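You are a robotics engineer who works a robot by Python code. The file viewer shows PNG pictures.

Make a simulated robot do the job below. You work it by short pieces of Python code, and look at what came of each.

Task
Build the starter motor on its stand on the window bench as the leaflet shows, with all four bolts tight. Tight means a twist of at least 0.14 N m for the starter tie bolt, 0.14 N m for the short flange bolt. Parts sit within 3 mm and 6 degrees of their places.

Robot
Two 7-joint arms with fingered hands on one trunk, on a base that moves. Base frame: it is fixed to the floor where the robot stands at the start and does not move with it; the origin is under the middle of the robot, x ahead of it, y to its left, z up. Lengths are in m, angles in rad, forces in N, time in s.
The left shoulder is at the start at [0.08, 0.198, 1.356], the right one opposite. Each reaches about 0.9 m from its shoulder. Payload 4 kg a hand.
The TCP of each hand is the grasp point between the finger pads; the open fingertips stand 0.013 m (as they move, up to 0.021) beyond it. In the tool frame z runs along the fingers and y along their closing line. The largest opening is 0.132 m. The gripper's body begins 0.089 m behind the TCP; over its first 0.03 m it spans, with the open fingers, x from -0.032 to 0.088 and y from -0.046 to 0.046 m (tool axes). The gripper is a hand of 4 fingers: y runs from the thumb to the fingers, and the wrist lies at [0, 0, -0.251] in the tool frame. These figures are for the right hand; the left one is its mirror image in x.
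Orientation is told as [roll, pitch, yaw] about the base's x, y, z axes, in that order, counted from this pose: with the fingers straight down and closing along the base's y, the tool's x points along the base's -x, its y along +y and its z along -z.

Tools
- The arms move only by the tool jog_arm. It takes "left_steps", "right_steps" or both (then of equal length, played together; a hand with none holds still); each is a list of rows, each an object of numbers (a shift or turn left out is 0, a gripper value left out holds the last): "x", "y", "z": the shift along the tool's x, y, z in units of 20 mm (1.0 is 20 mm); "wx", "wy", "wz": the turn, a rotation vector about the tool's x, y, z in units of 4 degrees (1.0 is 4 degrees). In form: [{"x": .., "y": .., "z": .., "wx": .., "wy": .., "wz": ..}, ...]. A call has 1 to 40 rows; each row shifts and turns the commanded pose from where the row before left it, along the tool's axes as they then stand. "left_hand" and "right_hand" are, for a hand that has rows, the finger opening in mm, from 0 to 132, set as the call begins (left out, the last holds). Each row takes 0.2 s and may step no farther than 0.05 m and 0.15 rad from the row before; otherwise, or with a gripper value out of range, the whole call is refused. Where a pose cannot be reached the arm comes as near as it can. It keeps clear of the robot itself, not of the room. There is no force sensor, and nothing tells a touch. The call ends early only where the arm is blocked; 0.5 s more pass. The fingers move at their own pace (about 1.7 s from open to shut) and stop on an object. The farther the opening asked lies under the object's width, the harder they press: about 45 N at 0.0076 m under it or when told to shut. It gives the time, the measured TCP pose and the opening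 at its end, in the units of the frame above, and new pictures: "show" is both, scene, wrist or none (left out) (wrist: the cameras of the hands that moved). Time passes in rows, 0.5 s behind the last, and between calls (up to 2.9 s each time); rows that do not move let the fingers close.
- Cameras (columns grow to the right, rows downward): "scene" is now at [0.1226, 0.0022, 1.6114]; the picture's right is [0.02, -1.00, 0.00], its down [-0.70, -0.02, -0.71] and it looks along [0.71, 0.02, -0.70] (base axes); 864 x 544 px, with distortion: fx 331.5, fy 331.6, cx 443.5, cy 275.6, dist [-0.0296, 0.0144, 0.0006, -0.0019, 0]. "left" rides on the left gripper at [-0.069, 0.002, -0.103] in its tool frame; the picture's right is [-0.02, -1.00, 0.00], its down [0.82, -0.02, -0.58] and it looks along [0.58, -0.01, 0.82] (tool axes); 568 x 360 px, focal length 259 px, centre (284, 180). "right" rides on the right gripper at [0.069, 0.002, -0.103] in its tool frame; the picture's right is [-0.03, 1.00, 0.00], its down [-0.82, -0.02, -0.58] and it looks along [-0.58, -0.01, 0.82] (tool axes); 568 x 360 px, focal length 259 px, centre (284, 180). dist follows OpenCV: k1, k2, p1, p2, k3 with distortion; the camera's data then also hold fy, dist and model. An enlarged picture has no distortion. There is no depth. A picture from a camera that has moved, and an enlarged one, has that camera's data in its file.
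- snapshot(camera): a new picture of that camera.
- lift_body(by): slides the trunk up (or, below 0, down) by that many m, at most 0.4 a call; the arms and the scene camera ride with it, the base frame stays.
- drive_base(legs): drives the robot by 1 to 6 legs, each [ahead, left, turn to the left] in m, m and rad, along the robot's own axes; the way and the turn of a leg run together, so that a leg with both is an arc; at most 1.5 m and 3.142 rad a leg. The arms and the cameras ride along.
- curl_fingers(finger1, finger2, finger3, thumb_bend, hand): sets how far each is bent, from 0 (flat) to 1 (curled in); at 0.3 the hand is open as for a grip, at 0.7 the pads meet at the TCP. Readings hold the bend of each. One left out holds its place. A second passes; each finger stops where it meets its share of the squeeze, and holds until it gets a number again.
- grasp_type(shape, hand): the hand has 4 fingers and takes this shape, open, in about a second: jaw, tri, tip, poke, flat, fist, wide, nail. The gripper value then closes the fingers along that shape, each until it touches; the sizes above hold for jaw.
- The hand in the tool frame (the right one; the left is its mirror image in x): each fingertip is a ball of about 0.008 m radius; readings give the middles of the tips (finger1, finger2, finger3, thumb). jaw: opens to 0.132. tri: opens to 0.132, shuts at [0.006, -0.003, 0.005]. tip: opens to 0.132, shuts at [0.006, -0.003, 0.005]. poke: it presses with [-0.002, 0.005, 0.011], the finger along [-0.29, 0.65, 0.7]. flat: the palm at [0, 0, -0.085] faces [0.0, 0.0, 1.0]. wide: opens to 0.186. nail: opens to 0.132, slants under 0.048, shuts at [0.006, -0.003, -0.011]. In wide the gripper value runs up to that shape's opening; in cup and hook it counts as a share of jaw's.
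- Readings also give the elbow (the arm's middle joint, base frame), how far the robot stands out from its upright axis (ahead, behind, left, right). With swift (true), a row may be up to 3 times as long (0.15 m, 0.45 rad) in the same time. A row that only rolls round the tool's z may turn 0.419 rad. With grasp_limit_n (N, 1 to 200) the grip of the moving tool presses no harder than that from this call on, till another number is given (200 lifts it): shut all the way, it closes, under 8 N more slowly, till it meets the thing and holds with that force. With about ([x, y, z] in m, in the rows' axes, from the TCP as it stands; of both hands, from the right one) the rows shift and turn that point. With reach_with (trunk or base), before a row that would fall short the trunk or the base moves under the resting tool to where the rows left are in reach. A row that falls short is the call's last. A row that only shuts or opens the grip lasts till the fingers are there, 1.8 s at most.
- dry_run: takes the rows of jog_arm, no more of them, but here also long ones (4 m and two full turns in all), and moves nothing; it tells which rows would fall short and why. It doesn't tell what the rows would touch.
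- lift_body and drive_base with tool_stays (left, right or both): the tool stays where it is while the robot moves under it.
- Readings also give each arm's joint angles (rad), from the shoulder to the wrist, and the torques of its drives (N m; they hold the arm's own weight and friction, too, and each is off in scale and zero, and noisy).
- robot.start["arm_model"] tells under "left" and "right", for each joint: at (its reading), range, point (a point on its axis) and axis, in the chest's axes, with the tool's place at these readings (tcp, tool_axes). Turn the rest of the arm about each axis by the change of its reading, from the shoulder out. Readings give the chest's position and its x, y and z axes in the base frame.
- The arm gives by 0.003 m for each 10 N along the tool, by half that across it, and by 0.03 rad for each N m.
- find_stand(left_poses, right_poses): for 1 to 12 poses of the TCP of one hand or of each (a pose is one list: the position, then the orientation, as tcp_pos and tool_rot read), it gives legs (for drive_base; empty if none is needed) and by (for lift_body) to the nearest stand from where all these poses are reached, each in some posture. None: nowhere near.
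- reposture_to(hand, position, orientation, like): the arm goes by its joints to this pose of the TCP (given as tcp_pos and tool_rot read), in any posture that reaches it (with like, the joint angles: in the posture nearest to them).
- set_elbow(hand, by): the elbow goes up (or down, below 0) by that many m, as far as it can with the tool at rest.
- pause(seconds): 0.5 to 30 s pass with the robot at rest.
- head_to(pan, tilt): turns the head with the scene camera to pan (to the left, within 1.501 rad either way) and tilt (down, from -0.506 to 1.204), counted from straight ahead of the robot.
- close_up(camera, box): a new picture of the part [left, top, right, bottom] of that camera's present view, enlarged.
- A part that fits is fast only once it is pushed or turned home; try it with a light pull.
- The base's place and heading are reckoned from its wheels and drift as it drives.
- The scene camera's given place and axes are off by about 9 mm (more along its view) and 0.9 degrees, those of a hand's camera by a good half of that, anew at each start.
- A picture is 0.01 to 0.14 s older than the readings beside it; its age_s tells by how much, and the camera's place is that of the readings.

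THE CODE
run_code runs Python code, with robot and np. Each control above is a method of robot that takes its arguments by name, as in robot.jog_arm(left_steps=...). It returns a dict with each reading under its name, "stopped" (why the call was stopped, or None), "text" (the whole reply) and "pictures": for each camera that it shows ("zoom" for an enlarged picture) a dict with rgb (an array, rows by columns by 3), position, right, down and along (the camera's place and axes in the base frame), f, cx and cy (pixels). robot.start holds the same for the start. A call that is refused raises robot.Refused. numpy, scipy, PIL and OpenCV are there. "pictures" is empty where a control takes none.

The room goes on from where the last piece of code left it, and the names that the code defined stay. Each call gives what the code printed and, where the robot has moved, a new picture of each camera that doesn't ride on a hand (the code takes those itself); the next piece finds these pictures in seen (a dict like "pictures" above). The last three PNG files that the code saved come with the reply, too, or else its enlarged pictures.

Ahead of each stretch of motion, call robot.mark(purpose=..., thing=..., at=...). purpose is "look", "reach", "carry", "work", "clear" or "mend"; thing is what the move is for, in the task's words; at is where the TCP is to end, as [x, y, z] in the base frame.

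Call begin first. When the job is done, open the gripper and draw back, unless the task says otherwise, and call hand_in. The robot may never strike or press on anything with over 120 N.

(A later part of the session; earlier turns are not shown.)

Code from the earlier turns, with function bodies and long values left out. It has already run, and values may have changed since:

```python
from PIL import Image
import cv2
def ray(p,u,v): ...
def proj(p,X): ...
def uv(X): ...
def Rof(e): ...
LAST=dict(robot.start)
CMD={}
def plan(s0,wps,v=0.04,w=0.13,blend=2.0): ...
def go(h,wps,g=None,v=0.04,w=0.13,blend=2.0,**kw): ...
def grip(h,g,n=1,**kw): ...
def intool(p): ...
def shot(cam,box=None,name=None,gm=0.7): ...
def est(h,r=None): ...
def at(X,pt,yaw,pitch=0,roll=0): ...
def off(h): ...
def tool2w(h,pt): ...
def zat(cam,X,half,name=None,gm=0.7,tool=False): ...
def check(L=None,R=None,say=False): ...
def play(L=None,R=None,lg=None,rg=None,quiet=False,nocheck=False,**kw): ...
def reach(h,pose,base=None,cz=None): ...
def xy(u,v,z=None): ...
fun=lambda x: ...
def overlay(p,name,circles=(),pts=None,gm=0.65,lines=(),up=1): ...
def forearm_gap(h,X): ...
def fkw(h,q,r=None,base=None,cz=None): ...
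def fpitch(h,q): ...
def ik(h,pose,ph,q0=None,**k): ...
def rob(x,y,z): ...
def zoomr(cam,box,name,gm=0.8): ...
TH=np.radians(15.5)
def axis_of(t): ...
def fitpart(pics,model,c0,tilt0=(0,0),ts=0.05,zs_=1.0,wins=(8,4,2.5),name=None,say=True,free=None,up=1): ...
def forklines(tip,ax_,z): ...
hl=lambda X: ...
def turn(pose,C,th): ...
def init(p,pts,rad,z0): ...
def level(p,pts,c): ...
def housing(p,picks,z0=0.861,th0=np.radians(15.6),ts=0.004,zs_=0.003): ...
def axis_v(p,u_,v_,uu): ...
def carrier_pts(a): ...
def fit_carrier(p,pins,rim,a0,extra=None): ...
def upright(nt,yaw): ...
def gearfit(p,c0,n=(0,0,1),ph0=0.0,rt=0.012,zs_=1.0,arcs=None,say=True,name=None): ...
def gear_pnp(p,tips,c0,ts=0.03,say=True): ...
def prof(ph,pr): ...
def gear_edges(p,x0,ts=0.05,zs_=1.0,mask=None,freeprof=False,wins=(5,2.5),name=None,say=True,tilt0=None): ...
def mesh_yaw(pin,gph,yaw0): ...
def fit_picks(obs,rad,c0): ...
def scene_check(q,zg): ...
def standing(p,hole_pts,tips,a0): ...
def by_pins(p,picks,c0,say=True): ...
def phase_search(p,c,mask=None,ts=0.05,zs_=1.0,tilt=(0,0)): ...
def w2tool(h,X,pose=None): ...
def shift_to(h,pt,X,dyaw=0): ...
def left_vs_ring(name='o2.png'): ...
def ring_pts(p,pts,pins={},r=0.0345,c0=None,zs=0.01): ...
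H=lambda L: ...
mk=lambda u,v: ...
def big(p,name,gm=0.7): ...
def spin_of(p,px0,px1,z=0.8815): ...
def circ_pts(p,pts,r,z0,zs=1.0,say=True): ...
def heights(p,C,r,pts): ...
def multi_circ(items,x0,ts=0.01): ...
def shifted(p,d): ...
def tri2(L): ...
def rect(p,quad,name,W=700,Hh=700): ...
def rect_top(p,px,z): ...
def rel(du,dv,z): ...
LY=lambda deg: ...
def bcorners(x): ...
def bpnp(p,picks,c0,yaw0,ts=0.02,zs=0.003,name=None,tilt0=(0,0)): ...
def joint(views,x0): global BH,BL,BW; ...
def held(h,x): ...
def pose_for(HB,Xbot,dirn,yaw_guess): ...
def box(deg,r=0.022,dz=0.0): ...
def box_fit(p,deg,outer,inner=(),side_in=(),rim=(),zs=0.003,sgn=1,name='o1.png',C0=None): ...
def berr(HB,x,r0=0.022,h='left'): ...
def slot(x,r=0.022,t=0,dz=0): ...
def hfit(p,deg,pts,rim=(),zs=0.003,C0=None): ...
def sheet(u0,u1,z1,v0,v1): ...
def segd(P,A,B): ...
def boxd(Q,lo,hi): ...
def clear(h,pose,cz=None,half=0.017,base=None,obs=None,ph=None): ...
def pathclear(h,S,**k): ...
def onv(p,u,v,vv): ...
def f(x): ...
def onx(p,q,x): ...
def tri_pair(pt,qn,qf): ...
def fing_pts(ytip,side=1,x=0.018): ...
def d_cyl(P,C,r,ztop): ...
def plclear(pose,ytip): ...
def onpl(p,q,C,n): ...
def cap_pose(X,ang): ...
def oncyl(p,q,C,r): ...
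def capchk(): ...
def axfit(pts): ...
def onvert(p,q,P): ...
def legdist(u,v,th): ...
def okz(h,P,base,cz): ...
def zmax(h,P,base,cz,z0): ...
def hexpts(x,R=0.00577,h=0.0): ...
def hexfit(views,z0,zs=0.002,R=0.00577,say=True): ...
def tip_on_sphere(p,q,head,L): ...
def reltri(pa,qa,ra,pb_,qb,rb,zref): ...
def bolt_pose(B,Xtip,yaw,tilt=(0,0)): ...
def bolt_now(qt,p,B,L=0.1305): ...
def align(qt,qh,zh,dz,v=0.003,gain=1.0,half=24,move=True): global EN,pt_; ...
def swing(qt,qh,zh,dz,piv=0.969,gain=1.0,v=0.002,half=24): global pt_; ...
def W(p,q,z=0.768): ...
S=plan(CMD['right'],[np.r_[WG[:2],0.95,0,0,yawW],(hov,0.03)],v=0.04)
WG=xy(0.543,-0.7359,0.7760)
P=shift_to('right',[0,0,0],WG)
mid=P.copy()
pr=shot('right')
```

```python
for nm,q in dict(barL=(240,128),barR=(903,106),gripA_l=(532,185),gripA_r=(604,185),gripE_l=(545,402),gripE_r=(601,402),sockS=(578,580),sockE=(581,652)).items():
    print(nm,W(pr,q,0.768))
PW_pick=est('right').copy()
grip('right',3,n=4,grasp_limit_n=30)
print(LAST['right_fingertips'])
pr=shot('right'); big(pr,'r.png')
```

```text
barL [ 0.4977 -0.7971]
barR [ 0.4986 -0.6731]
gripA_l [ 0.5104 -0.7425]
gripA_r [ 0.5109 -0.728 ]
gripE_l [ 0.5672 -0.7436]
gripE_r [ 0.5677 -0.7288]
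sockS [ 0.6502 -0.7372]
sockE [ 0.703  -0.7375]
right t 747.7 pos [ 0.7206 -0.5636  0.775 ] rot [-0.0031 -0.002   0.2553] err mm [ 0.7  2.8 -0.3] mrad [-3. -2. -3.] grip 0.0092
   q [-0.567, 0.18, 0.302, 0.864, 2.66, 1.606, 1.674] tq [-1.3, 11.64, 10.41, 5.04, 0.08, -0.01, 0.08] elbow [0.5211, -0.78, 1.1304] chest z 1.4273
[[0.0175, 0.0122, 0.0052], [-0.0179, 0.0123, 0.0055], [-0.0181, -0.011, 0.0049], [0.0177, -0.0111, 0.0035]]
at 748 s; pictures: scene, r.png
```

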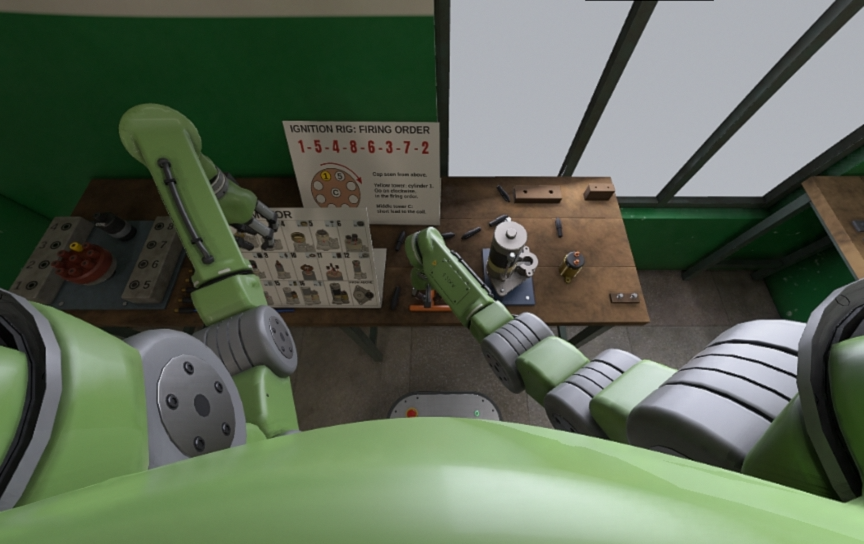

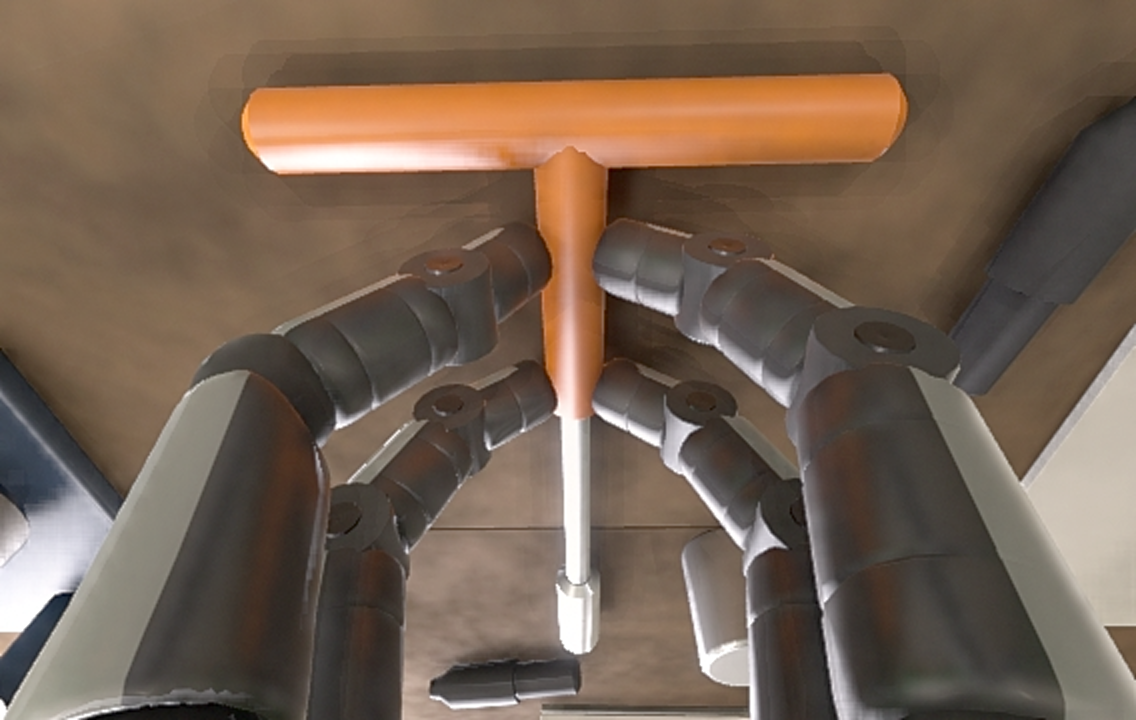

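```python
p=zat('right',np.array([0,0,0.005]),70,tool=True); big(p,'r.png')
print(LAST['right_bend'],LAST['right_grip_width'])
```

```text
[0.68, 0.68, 0.68, 0.67] 0.0092
at 748 s; pictures: r.png
```

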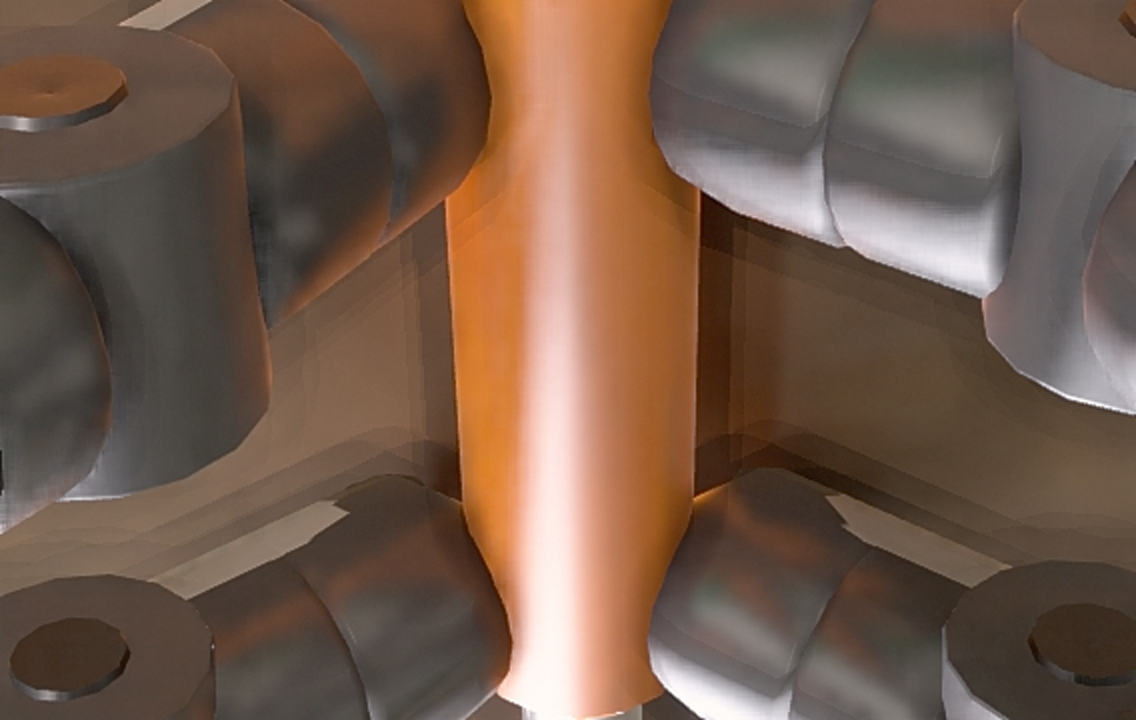

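```python
robot.mark(purpose='carry',thing='socket wrench',at=[float(x) for x in xy(0.54,-0.70,0.97)])
P=CMD['right'].copy(); a=P.copy(); a[2]+=0.012; b=P.copy(); b[2]+=0.06
go('right',[(a,0.006),(b,0.018)])
print(LAST['right_fingertips'])
pr2=shot('right'); big(pr2,'r.png')
```

```text
right t 749.5 pos [ 0.7191 -0.5633  0.8352] rot [-0.0044 -0.0039  0.2567] err mm [-0.8  3.1 -0.1] mrad [-4. -4. -2.] grip 0.0092
   q [-0.571, 0.052, 0.471, 1.018, 2.543, 1.866, 1.559] tq [-1.45, 11.34, 11.14, 5.47, -0.01, 0.13, 0.05] elbow [0.5149, -0.7901, 1.1342] chest z 1.4274
[[0.0175, 0.0122, 0.0052], [-0.0179, 0.0123, 0.0055], [-0.0181, -0.011, 0.0049], [0.0177, -0.0111, 0.0035]]
at 750 s; pictures: scene, r.png
```

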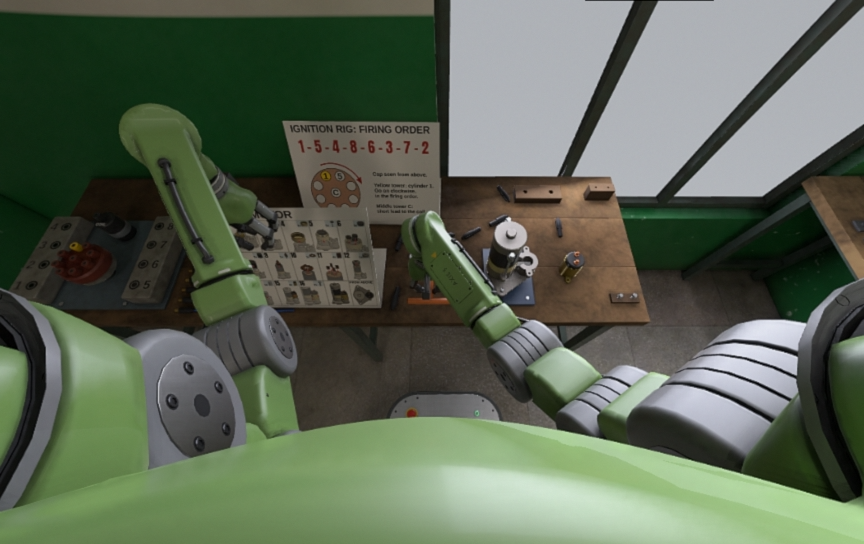

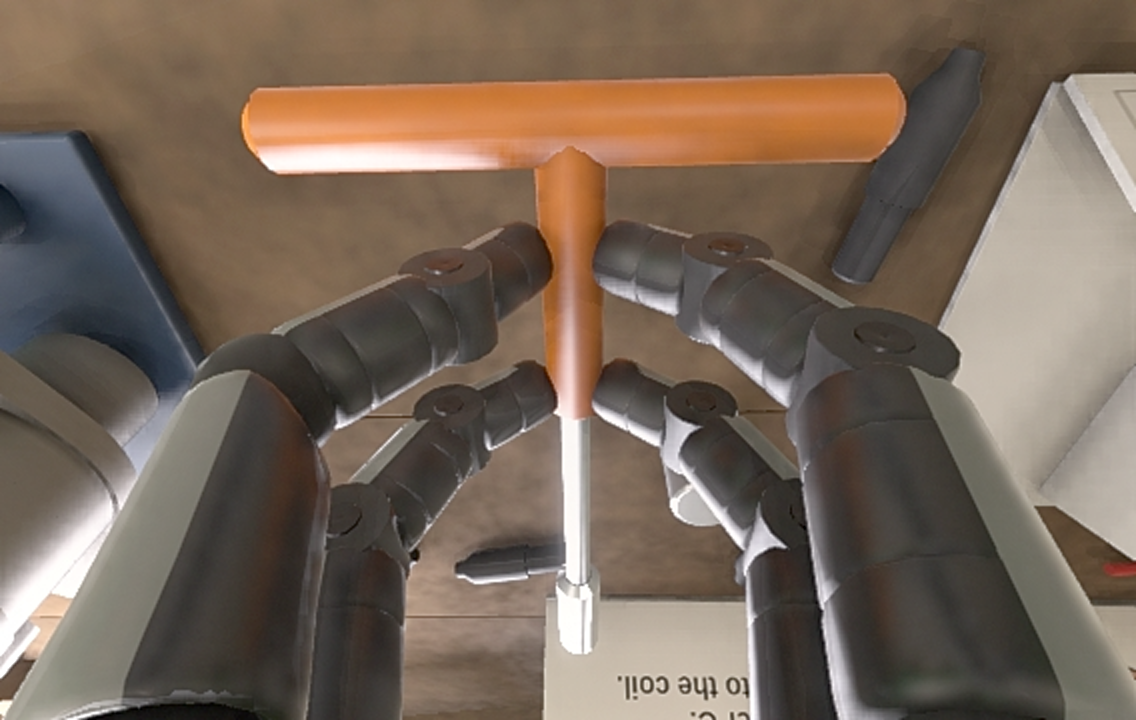

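```python
pt=intool(pr2)
def ontoolz(p,q,z): 
    o,d=ray(p,*H([q])[0]); return o+d*(z-o[2])/d[2]
bl,br=ontoolz(pt,(242,127),0.007),ontoolz(pt,(906,108),0.007)
s1,s2=ontoolz(pt,(574,430),0.007),ontoolz(pt,(578,610),0.007)
print(bl,br,np.linalg.norm(bl-br),s1,s2)
BC_R=(bl+br)/2; bx=(br-bl)/np.linalg.norm(br-bl); sd=s2-BC_R; sd/=np.linalg.norm(sd)
print(BC_R,bx,sd,bx@sd)
WL=0.194
def wr_pts(pose,BC,bx,sd):
    R=Rof(pose[3:]); c=pose[:3]+R@BC
    return np.array([c+R@bx*t for t in np.linspace(-0.062,0.062,7)]+[c+R@sd*t for t in np.linspace(0,WL,12)])
def tower_clear(Xs):
    Q=np.array([uv(x) for x in Xs]); r=np.hypot(Q[:,0]-0.596,Q[:,1]+0.925)-0.057; dz=Q[:,2]-1.005
    return np.where(dz>0,np.hypot(np.maximum(r,0),dz),r).min()
BCw=xy(0.54,-0.66,1.00)
PRh=at(BCw,BC_R,TH-np.pi/2,pitch=np.radians(45))
PLh=at(BCw,[0,0,0.004],LY(0),roll=np.radians(45))
print(uv(PRh[:3]),Rof(PRh[3:])@sd,Rof(PLh[3:])[:,2], Rof(PRh[3:])@bx,Rof(PLh[3:])[:,0])
PLpre=PLh.copy(); PLpre[:3]-=0.045*Rof(PLh[3:])[:,2]
m1=np.r_[xy(0.535,-0.705,0.93),0,np.radians(15),TH-np.radians(25)]
SR=plan(CMD['right'],[m1,PRh],v=0.03,w=0.12)
m2=np.r_[xy(0.535,-0.52,1.09),np.radians(25),0,LY(0)]
SL=plan(CMD['left'],[m2,PLpre],v=0.02,w=0.06)
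print(len(SR),len(SL))
print([ (round(tower_clear(wr_pts(s,BC_R,bx,sd))*1000),round(wr_pts(s,BC_R,bx,sd)[:,2].min(),3)) for s in SR])
print(pathclear('right',SR),pathclear('left',SL))
print(reach('right',PRh),reach('left',PLh))
print(check(L=SL,R=SR,say=True))
```

```text
[ 0.0456 -0.0617  0.007 ] [0.0458 0.0623 0.007 ] 0.12397786349210994 [-0.0333 -0.0005  0.007 ] [-0.1253 -0.0007  0.007 ]
[0.0457 0.0003 0.007 ] [0.0019 1.     0.    ] [-1.     -0.0058  0.    ] -0.007693373157299442
[ 0.5397 -0.6973  0.9726] [ 0.1834 -0.6829 -0.7071] [ 0.1908 -0.6809 -0.7071] [0.9633 0.2685 0.0013] [ 0.9629  0.2698 -0.    ]
17 16
[(107, np.float64(0.832)), (118, np.float64(0.841)), (128, np.float64(0.855)), (125, np.float64(0.868)), (117, np.float64(0.879)), (106, np.float64(0.882)), (93, np.float64(0.88)), (81, np.float64(0.877)), (72, np.float64(0.875)), (64, np.float64(0.873)), (60, np.float64(0.87)), (59, np.float64(0.868)), (61, np.float64(0.867)), (66, np.float64(0.865)), (74, np.float64(0.864)), (80, np.float64(0.863)), (83, np.float64(0.863))]
{'leaf': ('fing', 63, 4), 'sign': ('fing', 216, 0), 'gusset': ('fing', 141, 5)} {'leaf': ('fing', 64, 15), 'sign': ('fing', 304, 15), 'gusset': ('fing', 85, 14), 'noreach': [4, 5, 6, 7, 8]}
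(14, np.float64(0.375), (-16, 10)) (14, np.float64(0.373), (-10, 15))
right hand would fall short: row 13, 14, 15, 16 (row 13: joint 5 at its end (1 is at the shoulder); short by 0.003 m and 0.122 rad; another posture of the arm reaches the last pose; with reach_with the robot looks for a place from which the rows are in reach)
left fingertips at the last pose, as now bent (base frame): [[0.674, -0.475, 1.042], [0.709, -0.465, 1.042], [0.703, -0.444, 1.02], [0.668, -0.453, 1.02]]
right fingertips at the last pose, as now bent (base frame): [[0.713, -0.505, 0.981], [0.72, -0.53, 0.956], [0.698, -0.536, 0.956], [0.691, -0.512, 0.982]]
False
at 750 s; pictures: scene
```

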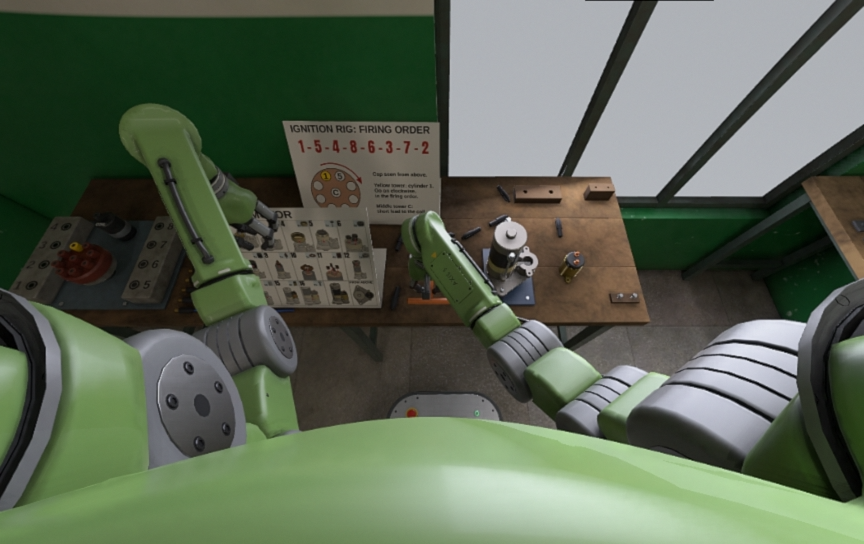

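```python
import io,contextlib
def qcheck(L=None,R=None):
    f=io.StringIO()
    with contextlib.redirect_stdout(f): ok=check(L=L,R=R)
    return ok,f.getvalue()
def ho_poses(u,v,z,al,p):
    B=xy(u,v,z)
    return at(B,BC_R,TH+np.radians(al),pitch=np.radians(p)),at(B,[0,0,0.004],LY(al+90),roll=np.radians(90-p))
for (u,v,z) in [(0.54,-0.66,1.00),(0.54,-0.66,1.06),(0.54,-0.70,1.08)]:
  for al in (-60,-75,-90,-105):
    for p in (25,35,45):
        PR_,PL_=ho_poses(u,v,z,al,p)
        m1=np.r_[xy(0.535,-0.705,0.93),0,np.radians(p/3),TH-np.radians(25)]
        SR=plan(CMD['right'],[m1,PR_],v=0.03,w=0.12)
        pre=PL_.copy(); pre[:3]-=0.045*Rof(PL_[3:])[:,2]
        SL=plan(CMD['left'],[pre,PL_],v=0.03,w=0.1)
        a,ta=qcheck(R=SR); b,tb=qcheck(L=SL)
        print((u,v,z),al,p,a,b,ta[ta.find('('):][:60].replace('\n',' ') if not a else '',tb[tb.find('('):][:60].replace('\n',' ') if not b else '')
```

```text
(0.54, -0.66, 1.0) -60 25 True False  (row 13: the arm would meet the robot's body; short by 0.017
(0.54, -0.66, 1.0) -60 35 True False  (row 10: the arm would meet the robot's body; short by 0.01 
(0.54, -0.66, 1.0) -60 45 False False (row 12: joint 5 at its end (1 is at the shoulder); short by (row 9: the arm would meet the robot's body; short by 0.007 
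(0.54, -0.66, 1.0) -75 25 True True  
(0.54, -0.66, 1.0) -75 35 True True  
(0.54, -0.66, 1.0) -75 45 False True (row 12: joint 5 at its end (1 is at the shoulder); short by 
(0.54, -0.66, 1.0) -90 25 True True  
(0.54, -0.66, 1.0) -90 35 False True (row 14: joint 5 at its end (1 is at the shoulder); short by 
(0.54, -0.66, 1.0) -90 45 False True (row 13: joint 5 at its end (1 is at the shoulder); short by 
(0.54, -0.66, 1.0) -105 25 False True (row 17: joint 7 at its end (1 is at the shoulder); short by 
(0.54, -0.66, 1.0) -105 35 False True (row 16: joint 5 at its end (1 is at the shoulder); short by 
(0.54, -0.66, 1.0) -105 45 False True (row 13: joint 5 at its end (1 is at the shoulder); short by 
(0.54, -0.66, 1.06) -60 25 True False  (row 12: the arm would meet the robot's body; short by 0.009
(0.54, -0.66, 1.06) -60 35 True False  (row 11: the arm would meet the robot's body; short by 0.018
(0.54, -0.66, 1.06) -60 45 True True  
(0.54, -0.66, 1.06) -75 25 True True  
(0.54, -0.66, 1.06) -75 35 True True  
(0.54, -0.66, 1.06) -75 45 False True (row 13: joint 5 at its end (1 is at the shoulder); short by 
(0.54, -0.66, 1.06) -90 25 True True  
(0.54, -0.66, 1.06) -90 35 True True  
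(0.54, -0.66, 1.06) -90 45 False True (row 14: joint 5 at its end (1 is at the shoulder); short by 
(0.54, -0.66, 1.06) -105 25 True True  
(0.54, -0.66, 1.06) -105 35 False True (row 17: joint 7 at its end (1 is at the shoulder); short by 
(0.54, -0.66, 1.06) -105 45 False False (row 15: joint 5 at its end (1 is at the shoulder); short by (row 7: joint 3, 6 at its end (1 is at the shoulder); short 
(0.54, -0.7, 1.08) -60 25 True False  (row 15: the arm would meet the robot's body; short by 0.009
(0.54, -0.7, 1.08) -60 35 True False  (row 13: the arm would meet the other arm; short by 0.012 m 
(0.54, -0.7, 1.08) -60 45 True False  (row 12: the arm would meet the other arm; short by 0.015 m 
(0.54, -0.7, 1.08) -75 25 True False  (row 14: the arm would meet the robot's body; short by 0.006
(0.54, -0.7, 1.08) -75 35 True False  (row 12: the arm would meet the other arm; short by 0.008 m 
(0.54, -0.7, 1.08) -75 45 True False  (row 11: the arm would meet the other arm; short by 0.012 m 
(0.54, -0.7, 1.08) -90 25 True False  (row 14: the arm would meet the other arm; short by 0.02 m a
(0.54, -0.7, 1.08) -90 35 True False  (row 12: the arm would meet the other arm; short by 0.008 m 
(0.54, -0.7, 1.08) -90 45 False False (row 15: joint 5 at its end (1 is at the shoulder); short by (row 11: the arm would meet the other arm; short by 0.011 m 
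(0.54, -0.7, 1.08) -105 25 True False  (row 7: joint 3, 6 at its end (1 is at the shoulder); short 
(0.54, -0.7, 1.08) -105 35 True False  (row 6: joint 3, 6 at its end (1 is at the shoulder); short 
(0.54, -0.7, 1.08) -105 45 False False (row 15: joint 5 at its end (1 is at the shoulder); short by (row 5: joint 3, 6 at its end (1 is at the shoulder); short
at 750 s; pictures: scene
```

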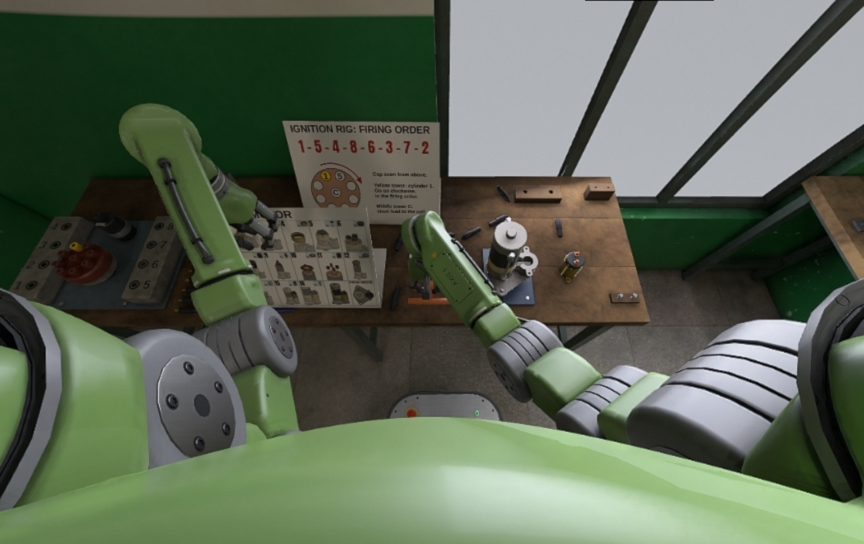

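```python
HO=(0.565,-0.655,1.08,-88,30)
PRh,PLh=ho_poses(*HO)
PLpre=PLh.copy(); PLpre[:3]-=0.045*Rof(PLh[3:])[:,2]
m1=np.r_[xy(0.545,-0.705,0.95),0,np.radians(8),TH-np.radians(22)]
SR=plan(CMD['right'],[m1,PRh],v=0.03,w=0.12)
m2=np.r_[xy(0.565,-0.51,1.105),np.radians(30),0,LY(1)]
SL=plan(CMD['left'],[m2,PLpre],v=0.016,w=0.075)
print(len(SR),len(SL))
print([ (round(tower_clear(wr_pts(s,BC_R,bx,sd))*1000),round(float(wr_pts(s,BC_R,bx,sd)[:,2].min()),3)) for s in SR])
print(pathclear('right',SR),pathclear('left',SL))
print(reach('right',PRh),reach('left',PLh),reach('left',PLpre))
print(check(L=SL,R=SR,say=True))
print(check(L=np.vstack([SL,PLh]),R=SR,say=True))
```

```text
17 17
[(107, 0.834), (116, 0.85), (129, 0.873), (131, 0.895), (127, 0.915), (117, 0.926), (103, 0.932), (90, 0.937), (77, 0.943), (66, 0.948), (56, 0.954), (48, 0.96), (44, 0.965), (42, 0.971), (44, 0.977), (47, 0.981), (48, 0.983)]
{'leaf': ('fing', 62, 4), 'sign': ('fing', 216, 0), 'gusset': ('fing', 140, 5)} {'leaf': ('fing', 72, 15), 'sign': ('fing', 311, 16), 'gusset': ('fing', 115, 14), 'noreach': [5, 6, 7, 8]}
(20, np.float64(0.419), (5, 30)) (20, np.float64(0.402), (-7, 19)) (25, np.float64(0.415), (-4, 8))
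every row is in reach
left fingertips at the last pose, as now bent (base frame): [[0.693, -0.454, 1.116], [0.727, -0.444, 1.116], [0.723, -0.428, 1.088], [0.688, -0.439, 1.088]]
right fingertips at the last pose, as now bent (base frame): [[0.738, -0.497, 1.068], [0.747, -0.527, 1.05], [0.725, -0.533, 1.05], [0.716, -0.504, 1.069]]
True
every row is in reach
left fingertips at the last pose, as now bent (base frame): [[0.705, -0.492, 1.093], [0.739, -0.481, 1.093], [0.735, -0.466, 1.066], [0.7, -0.476, 1.065]]
right fingertips at the last pose, as now bent (base frame): [[0.738, -0.497, 1.068], [0.747, -0.527, 1.05], [0.725, -0.533, 1.05], [0.716, -0.504, 1.069]]
True
at 750 s; pictures: scene
```

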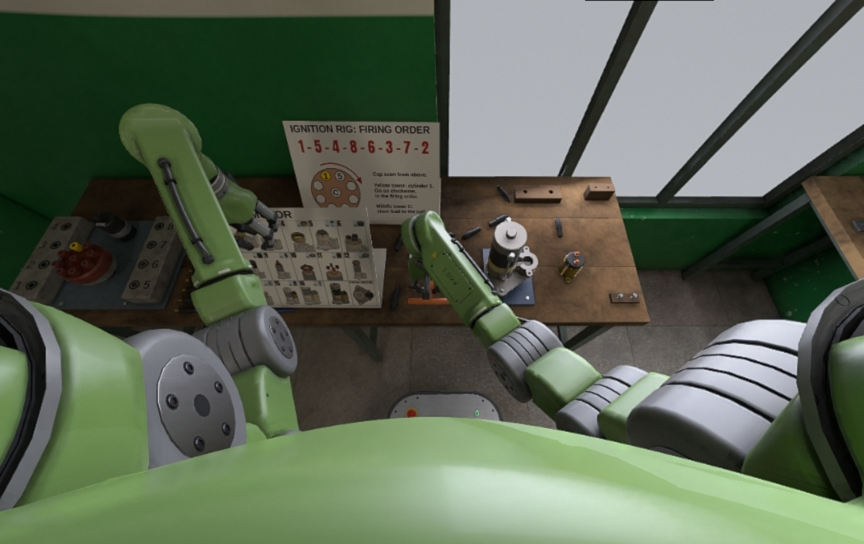

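```python
m2=np.r_[xy(0.57,-0.51,1.088),np.radians(30),0,LY(1)]
SL=plan(CMD['left'],[m2,PLpre],v=0.016,w=0.075)
robot.mark(purpose='carry',thing='socket wrench (to the left hand)',at=[float(x) for x in PRh[:3]])
play(L=SL,R=SR,lg=34)
pr2=shot('right'); big(pr2,'r.png'); pl=shot('left'); big(pl,'l.png')
print(LAST['right_fingertips'],LAST['left_fingertips'])
```

```text
left t 753.3 pos [ 0.7067 -0.4384  1.1044] rot [ 1.0489 -0.0017 -2.8291] err mm [ 0.1  1.4 -0.1] mrad [ 2. -2.  4.] grip 0.0344
   q [0.442, -0.386, 1.55, 0.513, 2.1, -2.587, -0.627] tq [0.66, 8.62, 13.44, 5.9, 0.9, 0.69, 0.04] elbow [0.4068, -0.4355, 1.2342] chest z 1.4226
right t 753.3 pos [ 0.7314 -0.518   1.0624] rot [ 0.0005  0.5172 -1.2665] err mm [-0.8  3.3 -0.8] mrad [ 1. -6. -1.] grip 0.0092
   q [-0.36, 0.019, 0.677, 1.436, 2.712, 2.452, 2.747] tq [-0.37, 11.41, 11.92, 4.98, 0.67, 0.32, -0.03] elbow [0.5443, -0.8007, 1.1503] chest z 1.4226
[[0.0175, 0.0122, 0.0052], [-0.0179, 0.0123, 0.0055], [-0.0181, -0.011, 0.0049], [0.0177, -0.0111, 0.0035]] [[-0.0177, 0.0248, 0.0049], [0.0175, 0.0259, 0.0048], [0.0189, -0.0253, 0.005], [-0.0182, -0.0248, 0.0051]]
at 753 s; pictures: scene, r.png, l.png
```

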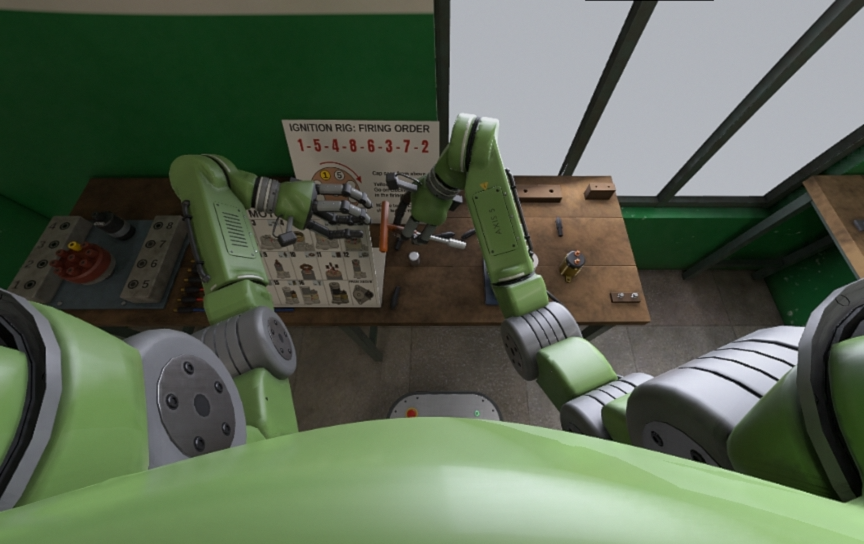

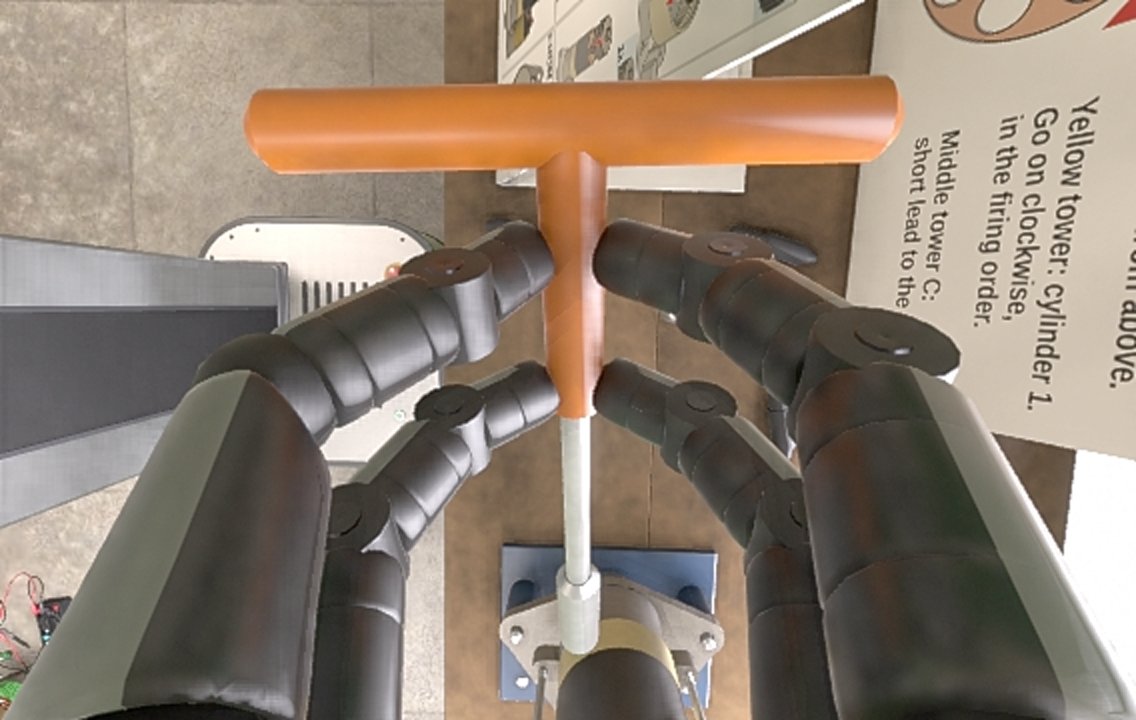

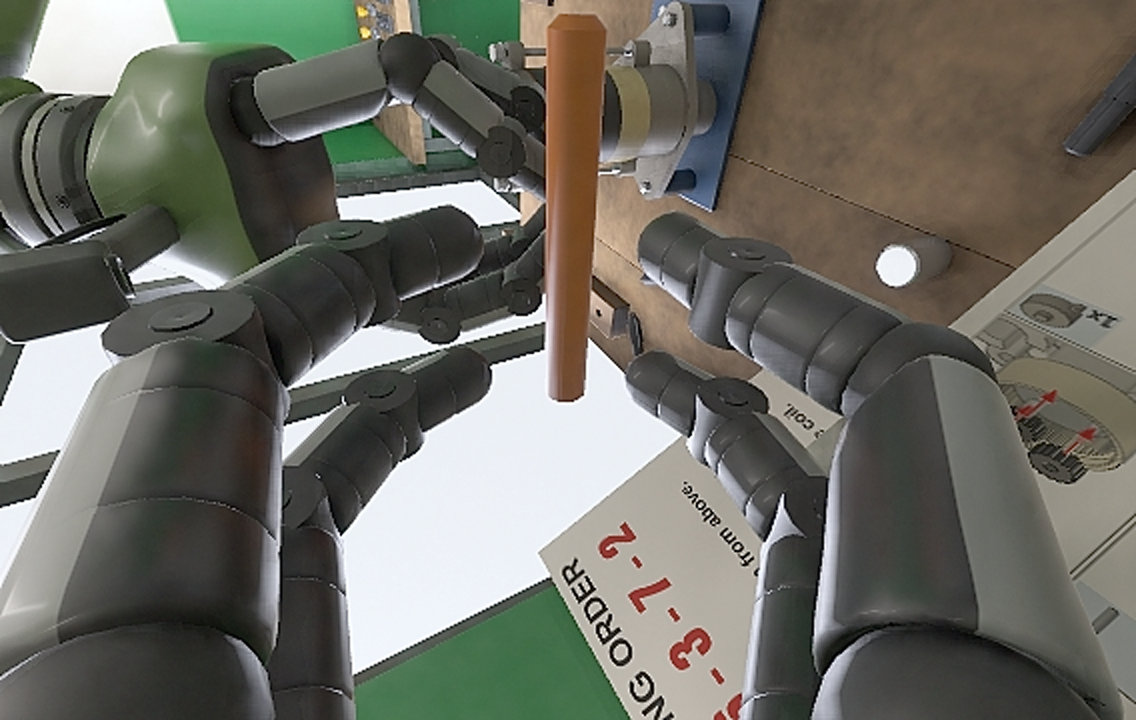

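```python
eR=est('right'); RR=Rof(eR[3:]); 
pt=intool(pr2)
bl,br=ontoolz(pt,(244,127),0.007),ontoolz(pt,(904,108),0.007); print('right cam',bl,br)
Bw=eR[:3]+RR@BC_R
eL=est('left'); RL=Rof(eL[3:])
print('kin: centre',w2tool('left',Bw),'bar',RL.T@RR@bx,'shaft',RL.T@RR@sd)
ptl=intool(pl)
for t in (-0.062,0,0.062):
    print(t,(proj(ptl,w2tool('left',Bw+RR@bx*t))+0.5)*2-0.5)
pa=zat('left',w2tool('left',Bw-RR@bx*0.055),40,tool=True); big(pa,'a.png')
pb=zat('left',w2tool('left',Bw+RR@bx*0.055),40,tool=True); big(pb,'b.png')
```

```text
right cam [ 0.0456 -0.0613  0.007 ] [0.0458 0.0619 0.007 ]
kin: centre [-0.0003 -0.002   0.0475] bar [1.     0.006  0.0045] shaft [-0.0122  0.0047  0.9999]
-0.062 [575.5233  -6.1577]
0 [567.1931 246.1923]
0.062 [561.9908 403.7888]
at 753 s; pictures: a.png, b.png
```

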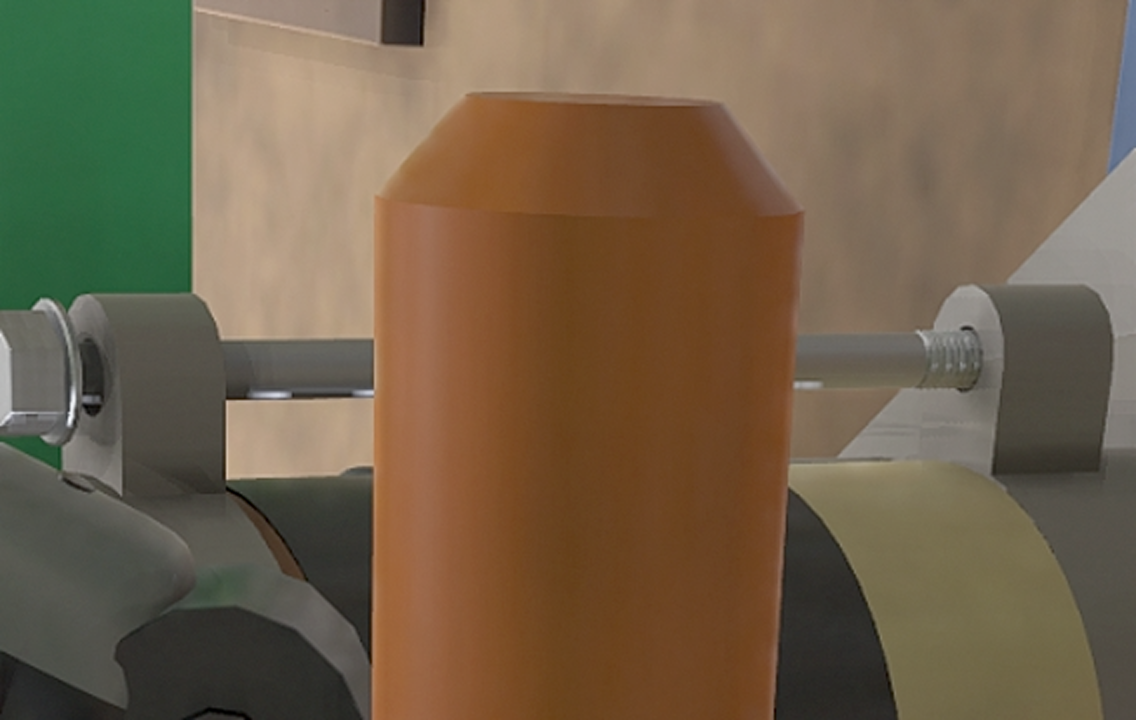

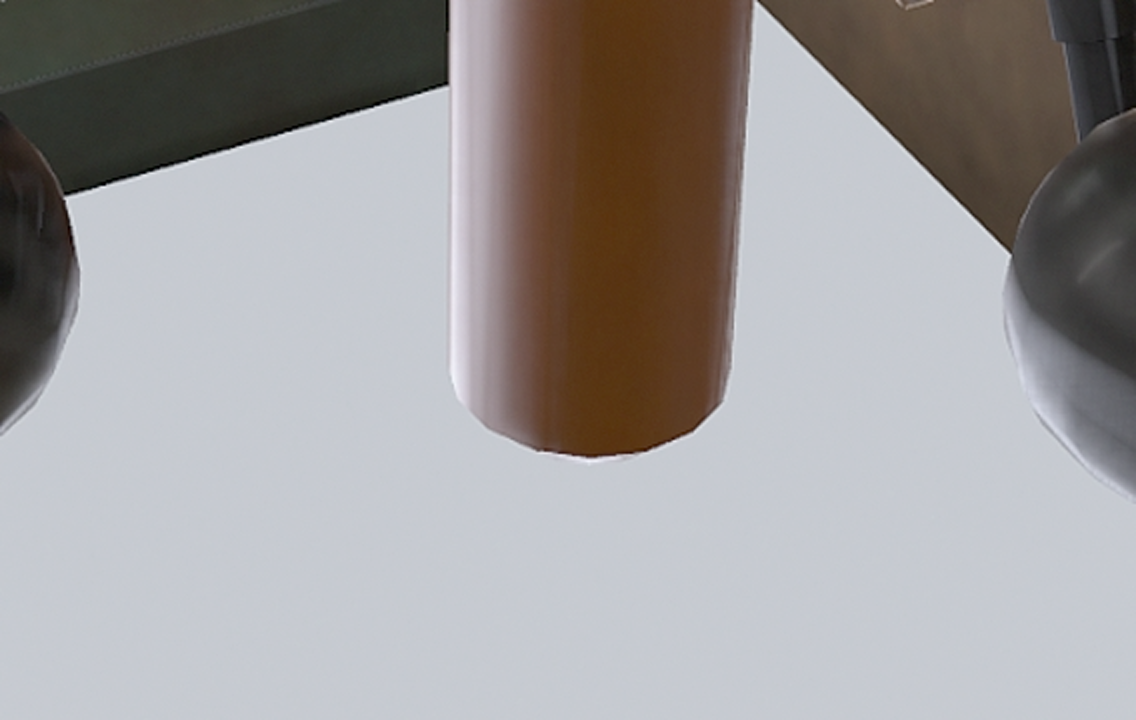

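```python
from scipy.optimize import least_squares
def line_dist(o,d,c,a):
    n=np.cross(d,a); return (o-c)@n/np.linalg.norm(n)
def ring_res(p,q,c,a,r):
    e1=np.cross(a,[0,1,0.]); e1/=np.linalg.norm(e1); e2=np.cross(a,e1)
    th=np.linspace(0,2*np.pi,1441); P=c+r*(np.outer(np.cos(th),e1)+np.outer(np.sin(th),e2))
    o,d=ray(p,*H([q])[0]); d=d/np.linalg.norm(d); w=P-o
    return np.linalg.norm(w-np.outer(w@d,d),axis=1).min()
def fitbar(pa,pb,silA,silB,ringA,ringB,x0,Lc=0.114):
    A,B=intool(pa),intool(pb)
    def f(x):
        c=x[:3]; a=np.array([1,x[3],x[4]]); a/=np.linalg.norm(a); r=x[5]; out=[]
        for p,sil in ((A,silA),(B,silB)):
            for q in sil:
                o,d=ray(p,*H([q])[0]); out.append(abs(line_dist(o,d,c,a))-r)
        for q in ringA: out.append(ring_res(A,q,c-a*Lc/2,a,r))
        for q in ringB: out.append(ring_res(B,q,c+a*Lc/2,a,r))
        out+= [x[4]*0.01]
        return np.array(out)*1000
    s=least_squares(f,x0,x_scale=[1e-3]*3+[1e-2]*2+[1e-3],diff_step=None)
    return s.x,np.round(s.fun,2)
for Lc in (0.114,0.116):
    print(fitbar(pa,pb,[(375,220),(803,230),(372,715),(775,715)],[(448,5),(752,5),(450,360),(731,360)],[(480,210),(590,216),(700,216)],[(488,428),(592,457),(694,432)],np.array([0.002,-0.003,0.05,0,0,0.008]),Lc))
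```

```text
(array([ 0.0025, -0.003 ,  0.0529,  0.0031,  0.0033,  0.0075]), array([ 0.01, -0.01,  0.03,  0.07,  0.08, -0.07, -0.11, -0.02,  0.02,  0.1 ,  0.08,  0.03,  0.03,  0.07,  0.03]))
(array([ 0.0028, -0.003 ,  0.0545,  0.0029,  0.0047,  0.0076]), array([-0.  , -0.01,  0.03,  0.07,  0.09, -0.08, -0.09, -0.02,  0.02,  0.03,  0.04,  0.03,  0.04,  0.06,  0.05]))
at 753 s; pictures: none, as the robot has not moved
```

```python
cB=np.array([0.002,-0.003,0.051])
P=CMD['left'].copy(); P[:3]+=RL@(cB-np.array([0,0,0.0045]))
robot.mark(purpose='reach',thing='socket wrench bar',at=[float(x) for x in P[:3]])
go('left',[P],v=0.012)
eL2=est('left'); print(RL.T@(eL2[:3]-eL[:3]))
pl=shot('left'); big(pl,'l.png'); pr2=shot('right'); big(pr2,'r.png')
pa2=zat('left',np.array([-0.055,0,0.005]),50,tool=True); pb2=zat('left',np.array([0.055,0,0.005]),50,tool=True)
Image.fromarray(np.vstack([cv2.resize(p['rgb'],None,fx=2,fy=2,interpolation=cv2.INTER_CUBIC) for p in (pa2,pb2)])).save('a.png')
```

```text
left t 755.0 pos [ 0.7201 -0.4748  1.08  ] rot [ 1.0475 -0.001  -2.8292] err mm [-0.4  1.3  1.3] mrad [ 0. -1.  4.] grip 0.0344
   q [0.353, -0.426, 1.452, 0.648, 1.976, -2.419, -0.712] tq [0.53, 7.27, 13.58, 6.04, 0.9, 0.67, -0.02] elbow [0.3993, -0.4477, 1.211] chest z 1.4202
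[ 0.0015 -0.0018  0.0457]
at 755 s; pictures: scene, l.png, r.png, a.png
```

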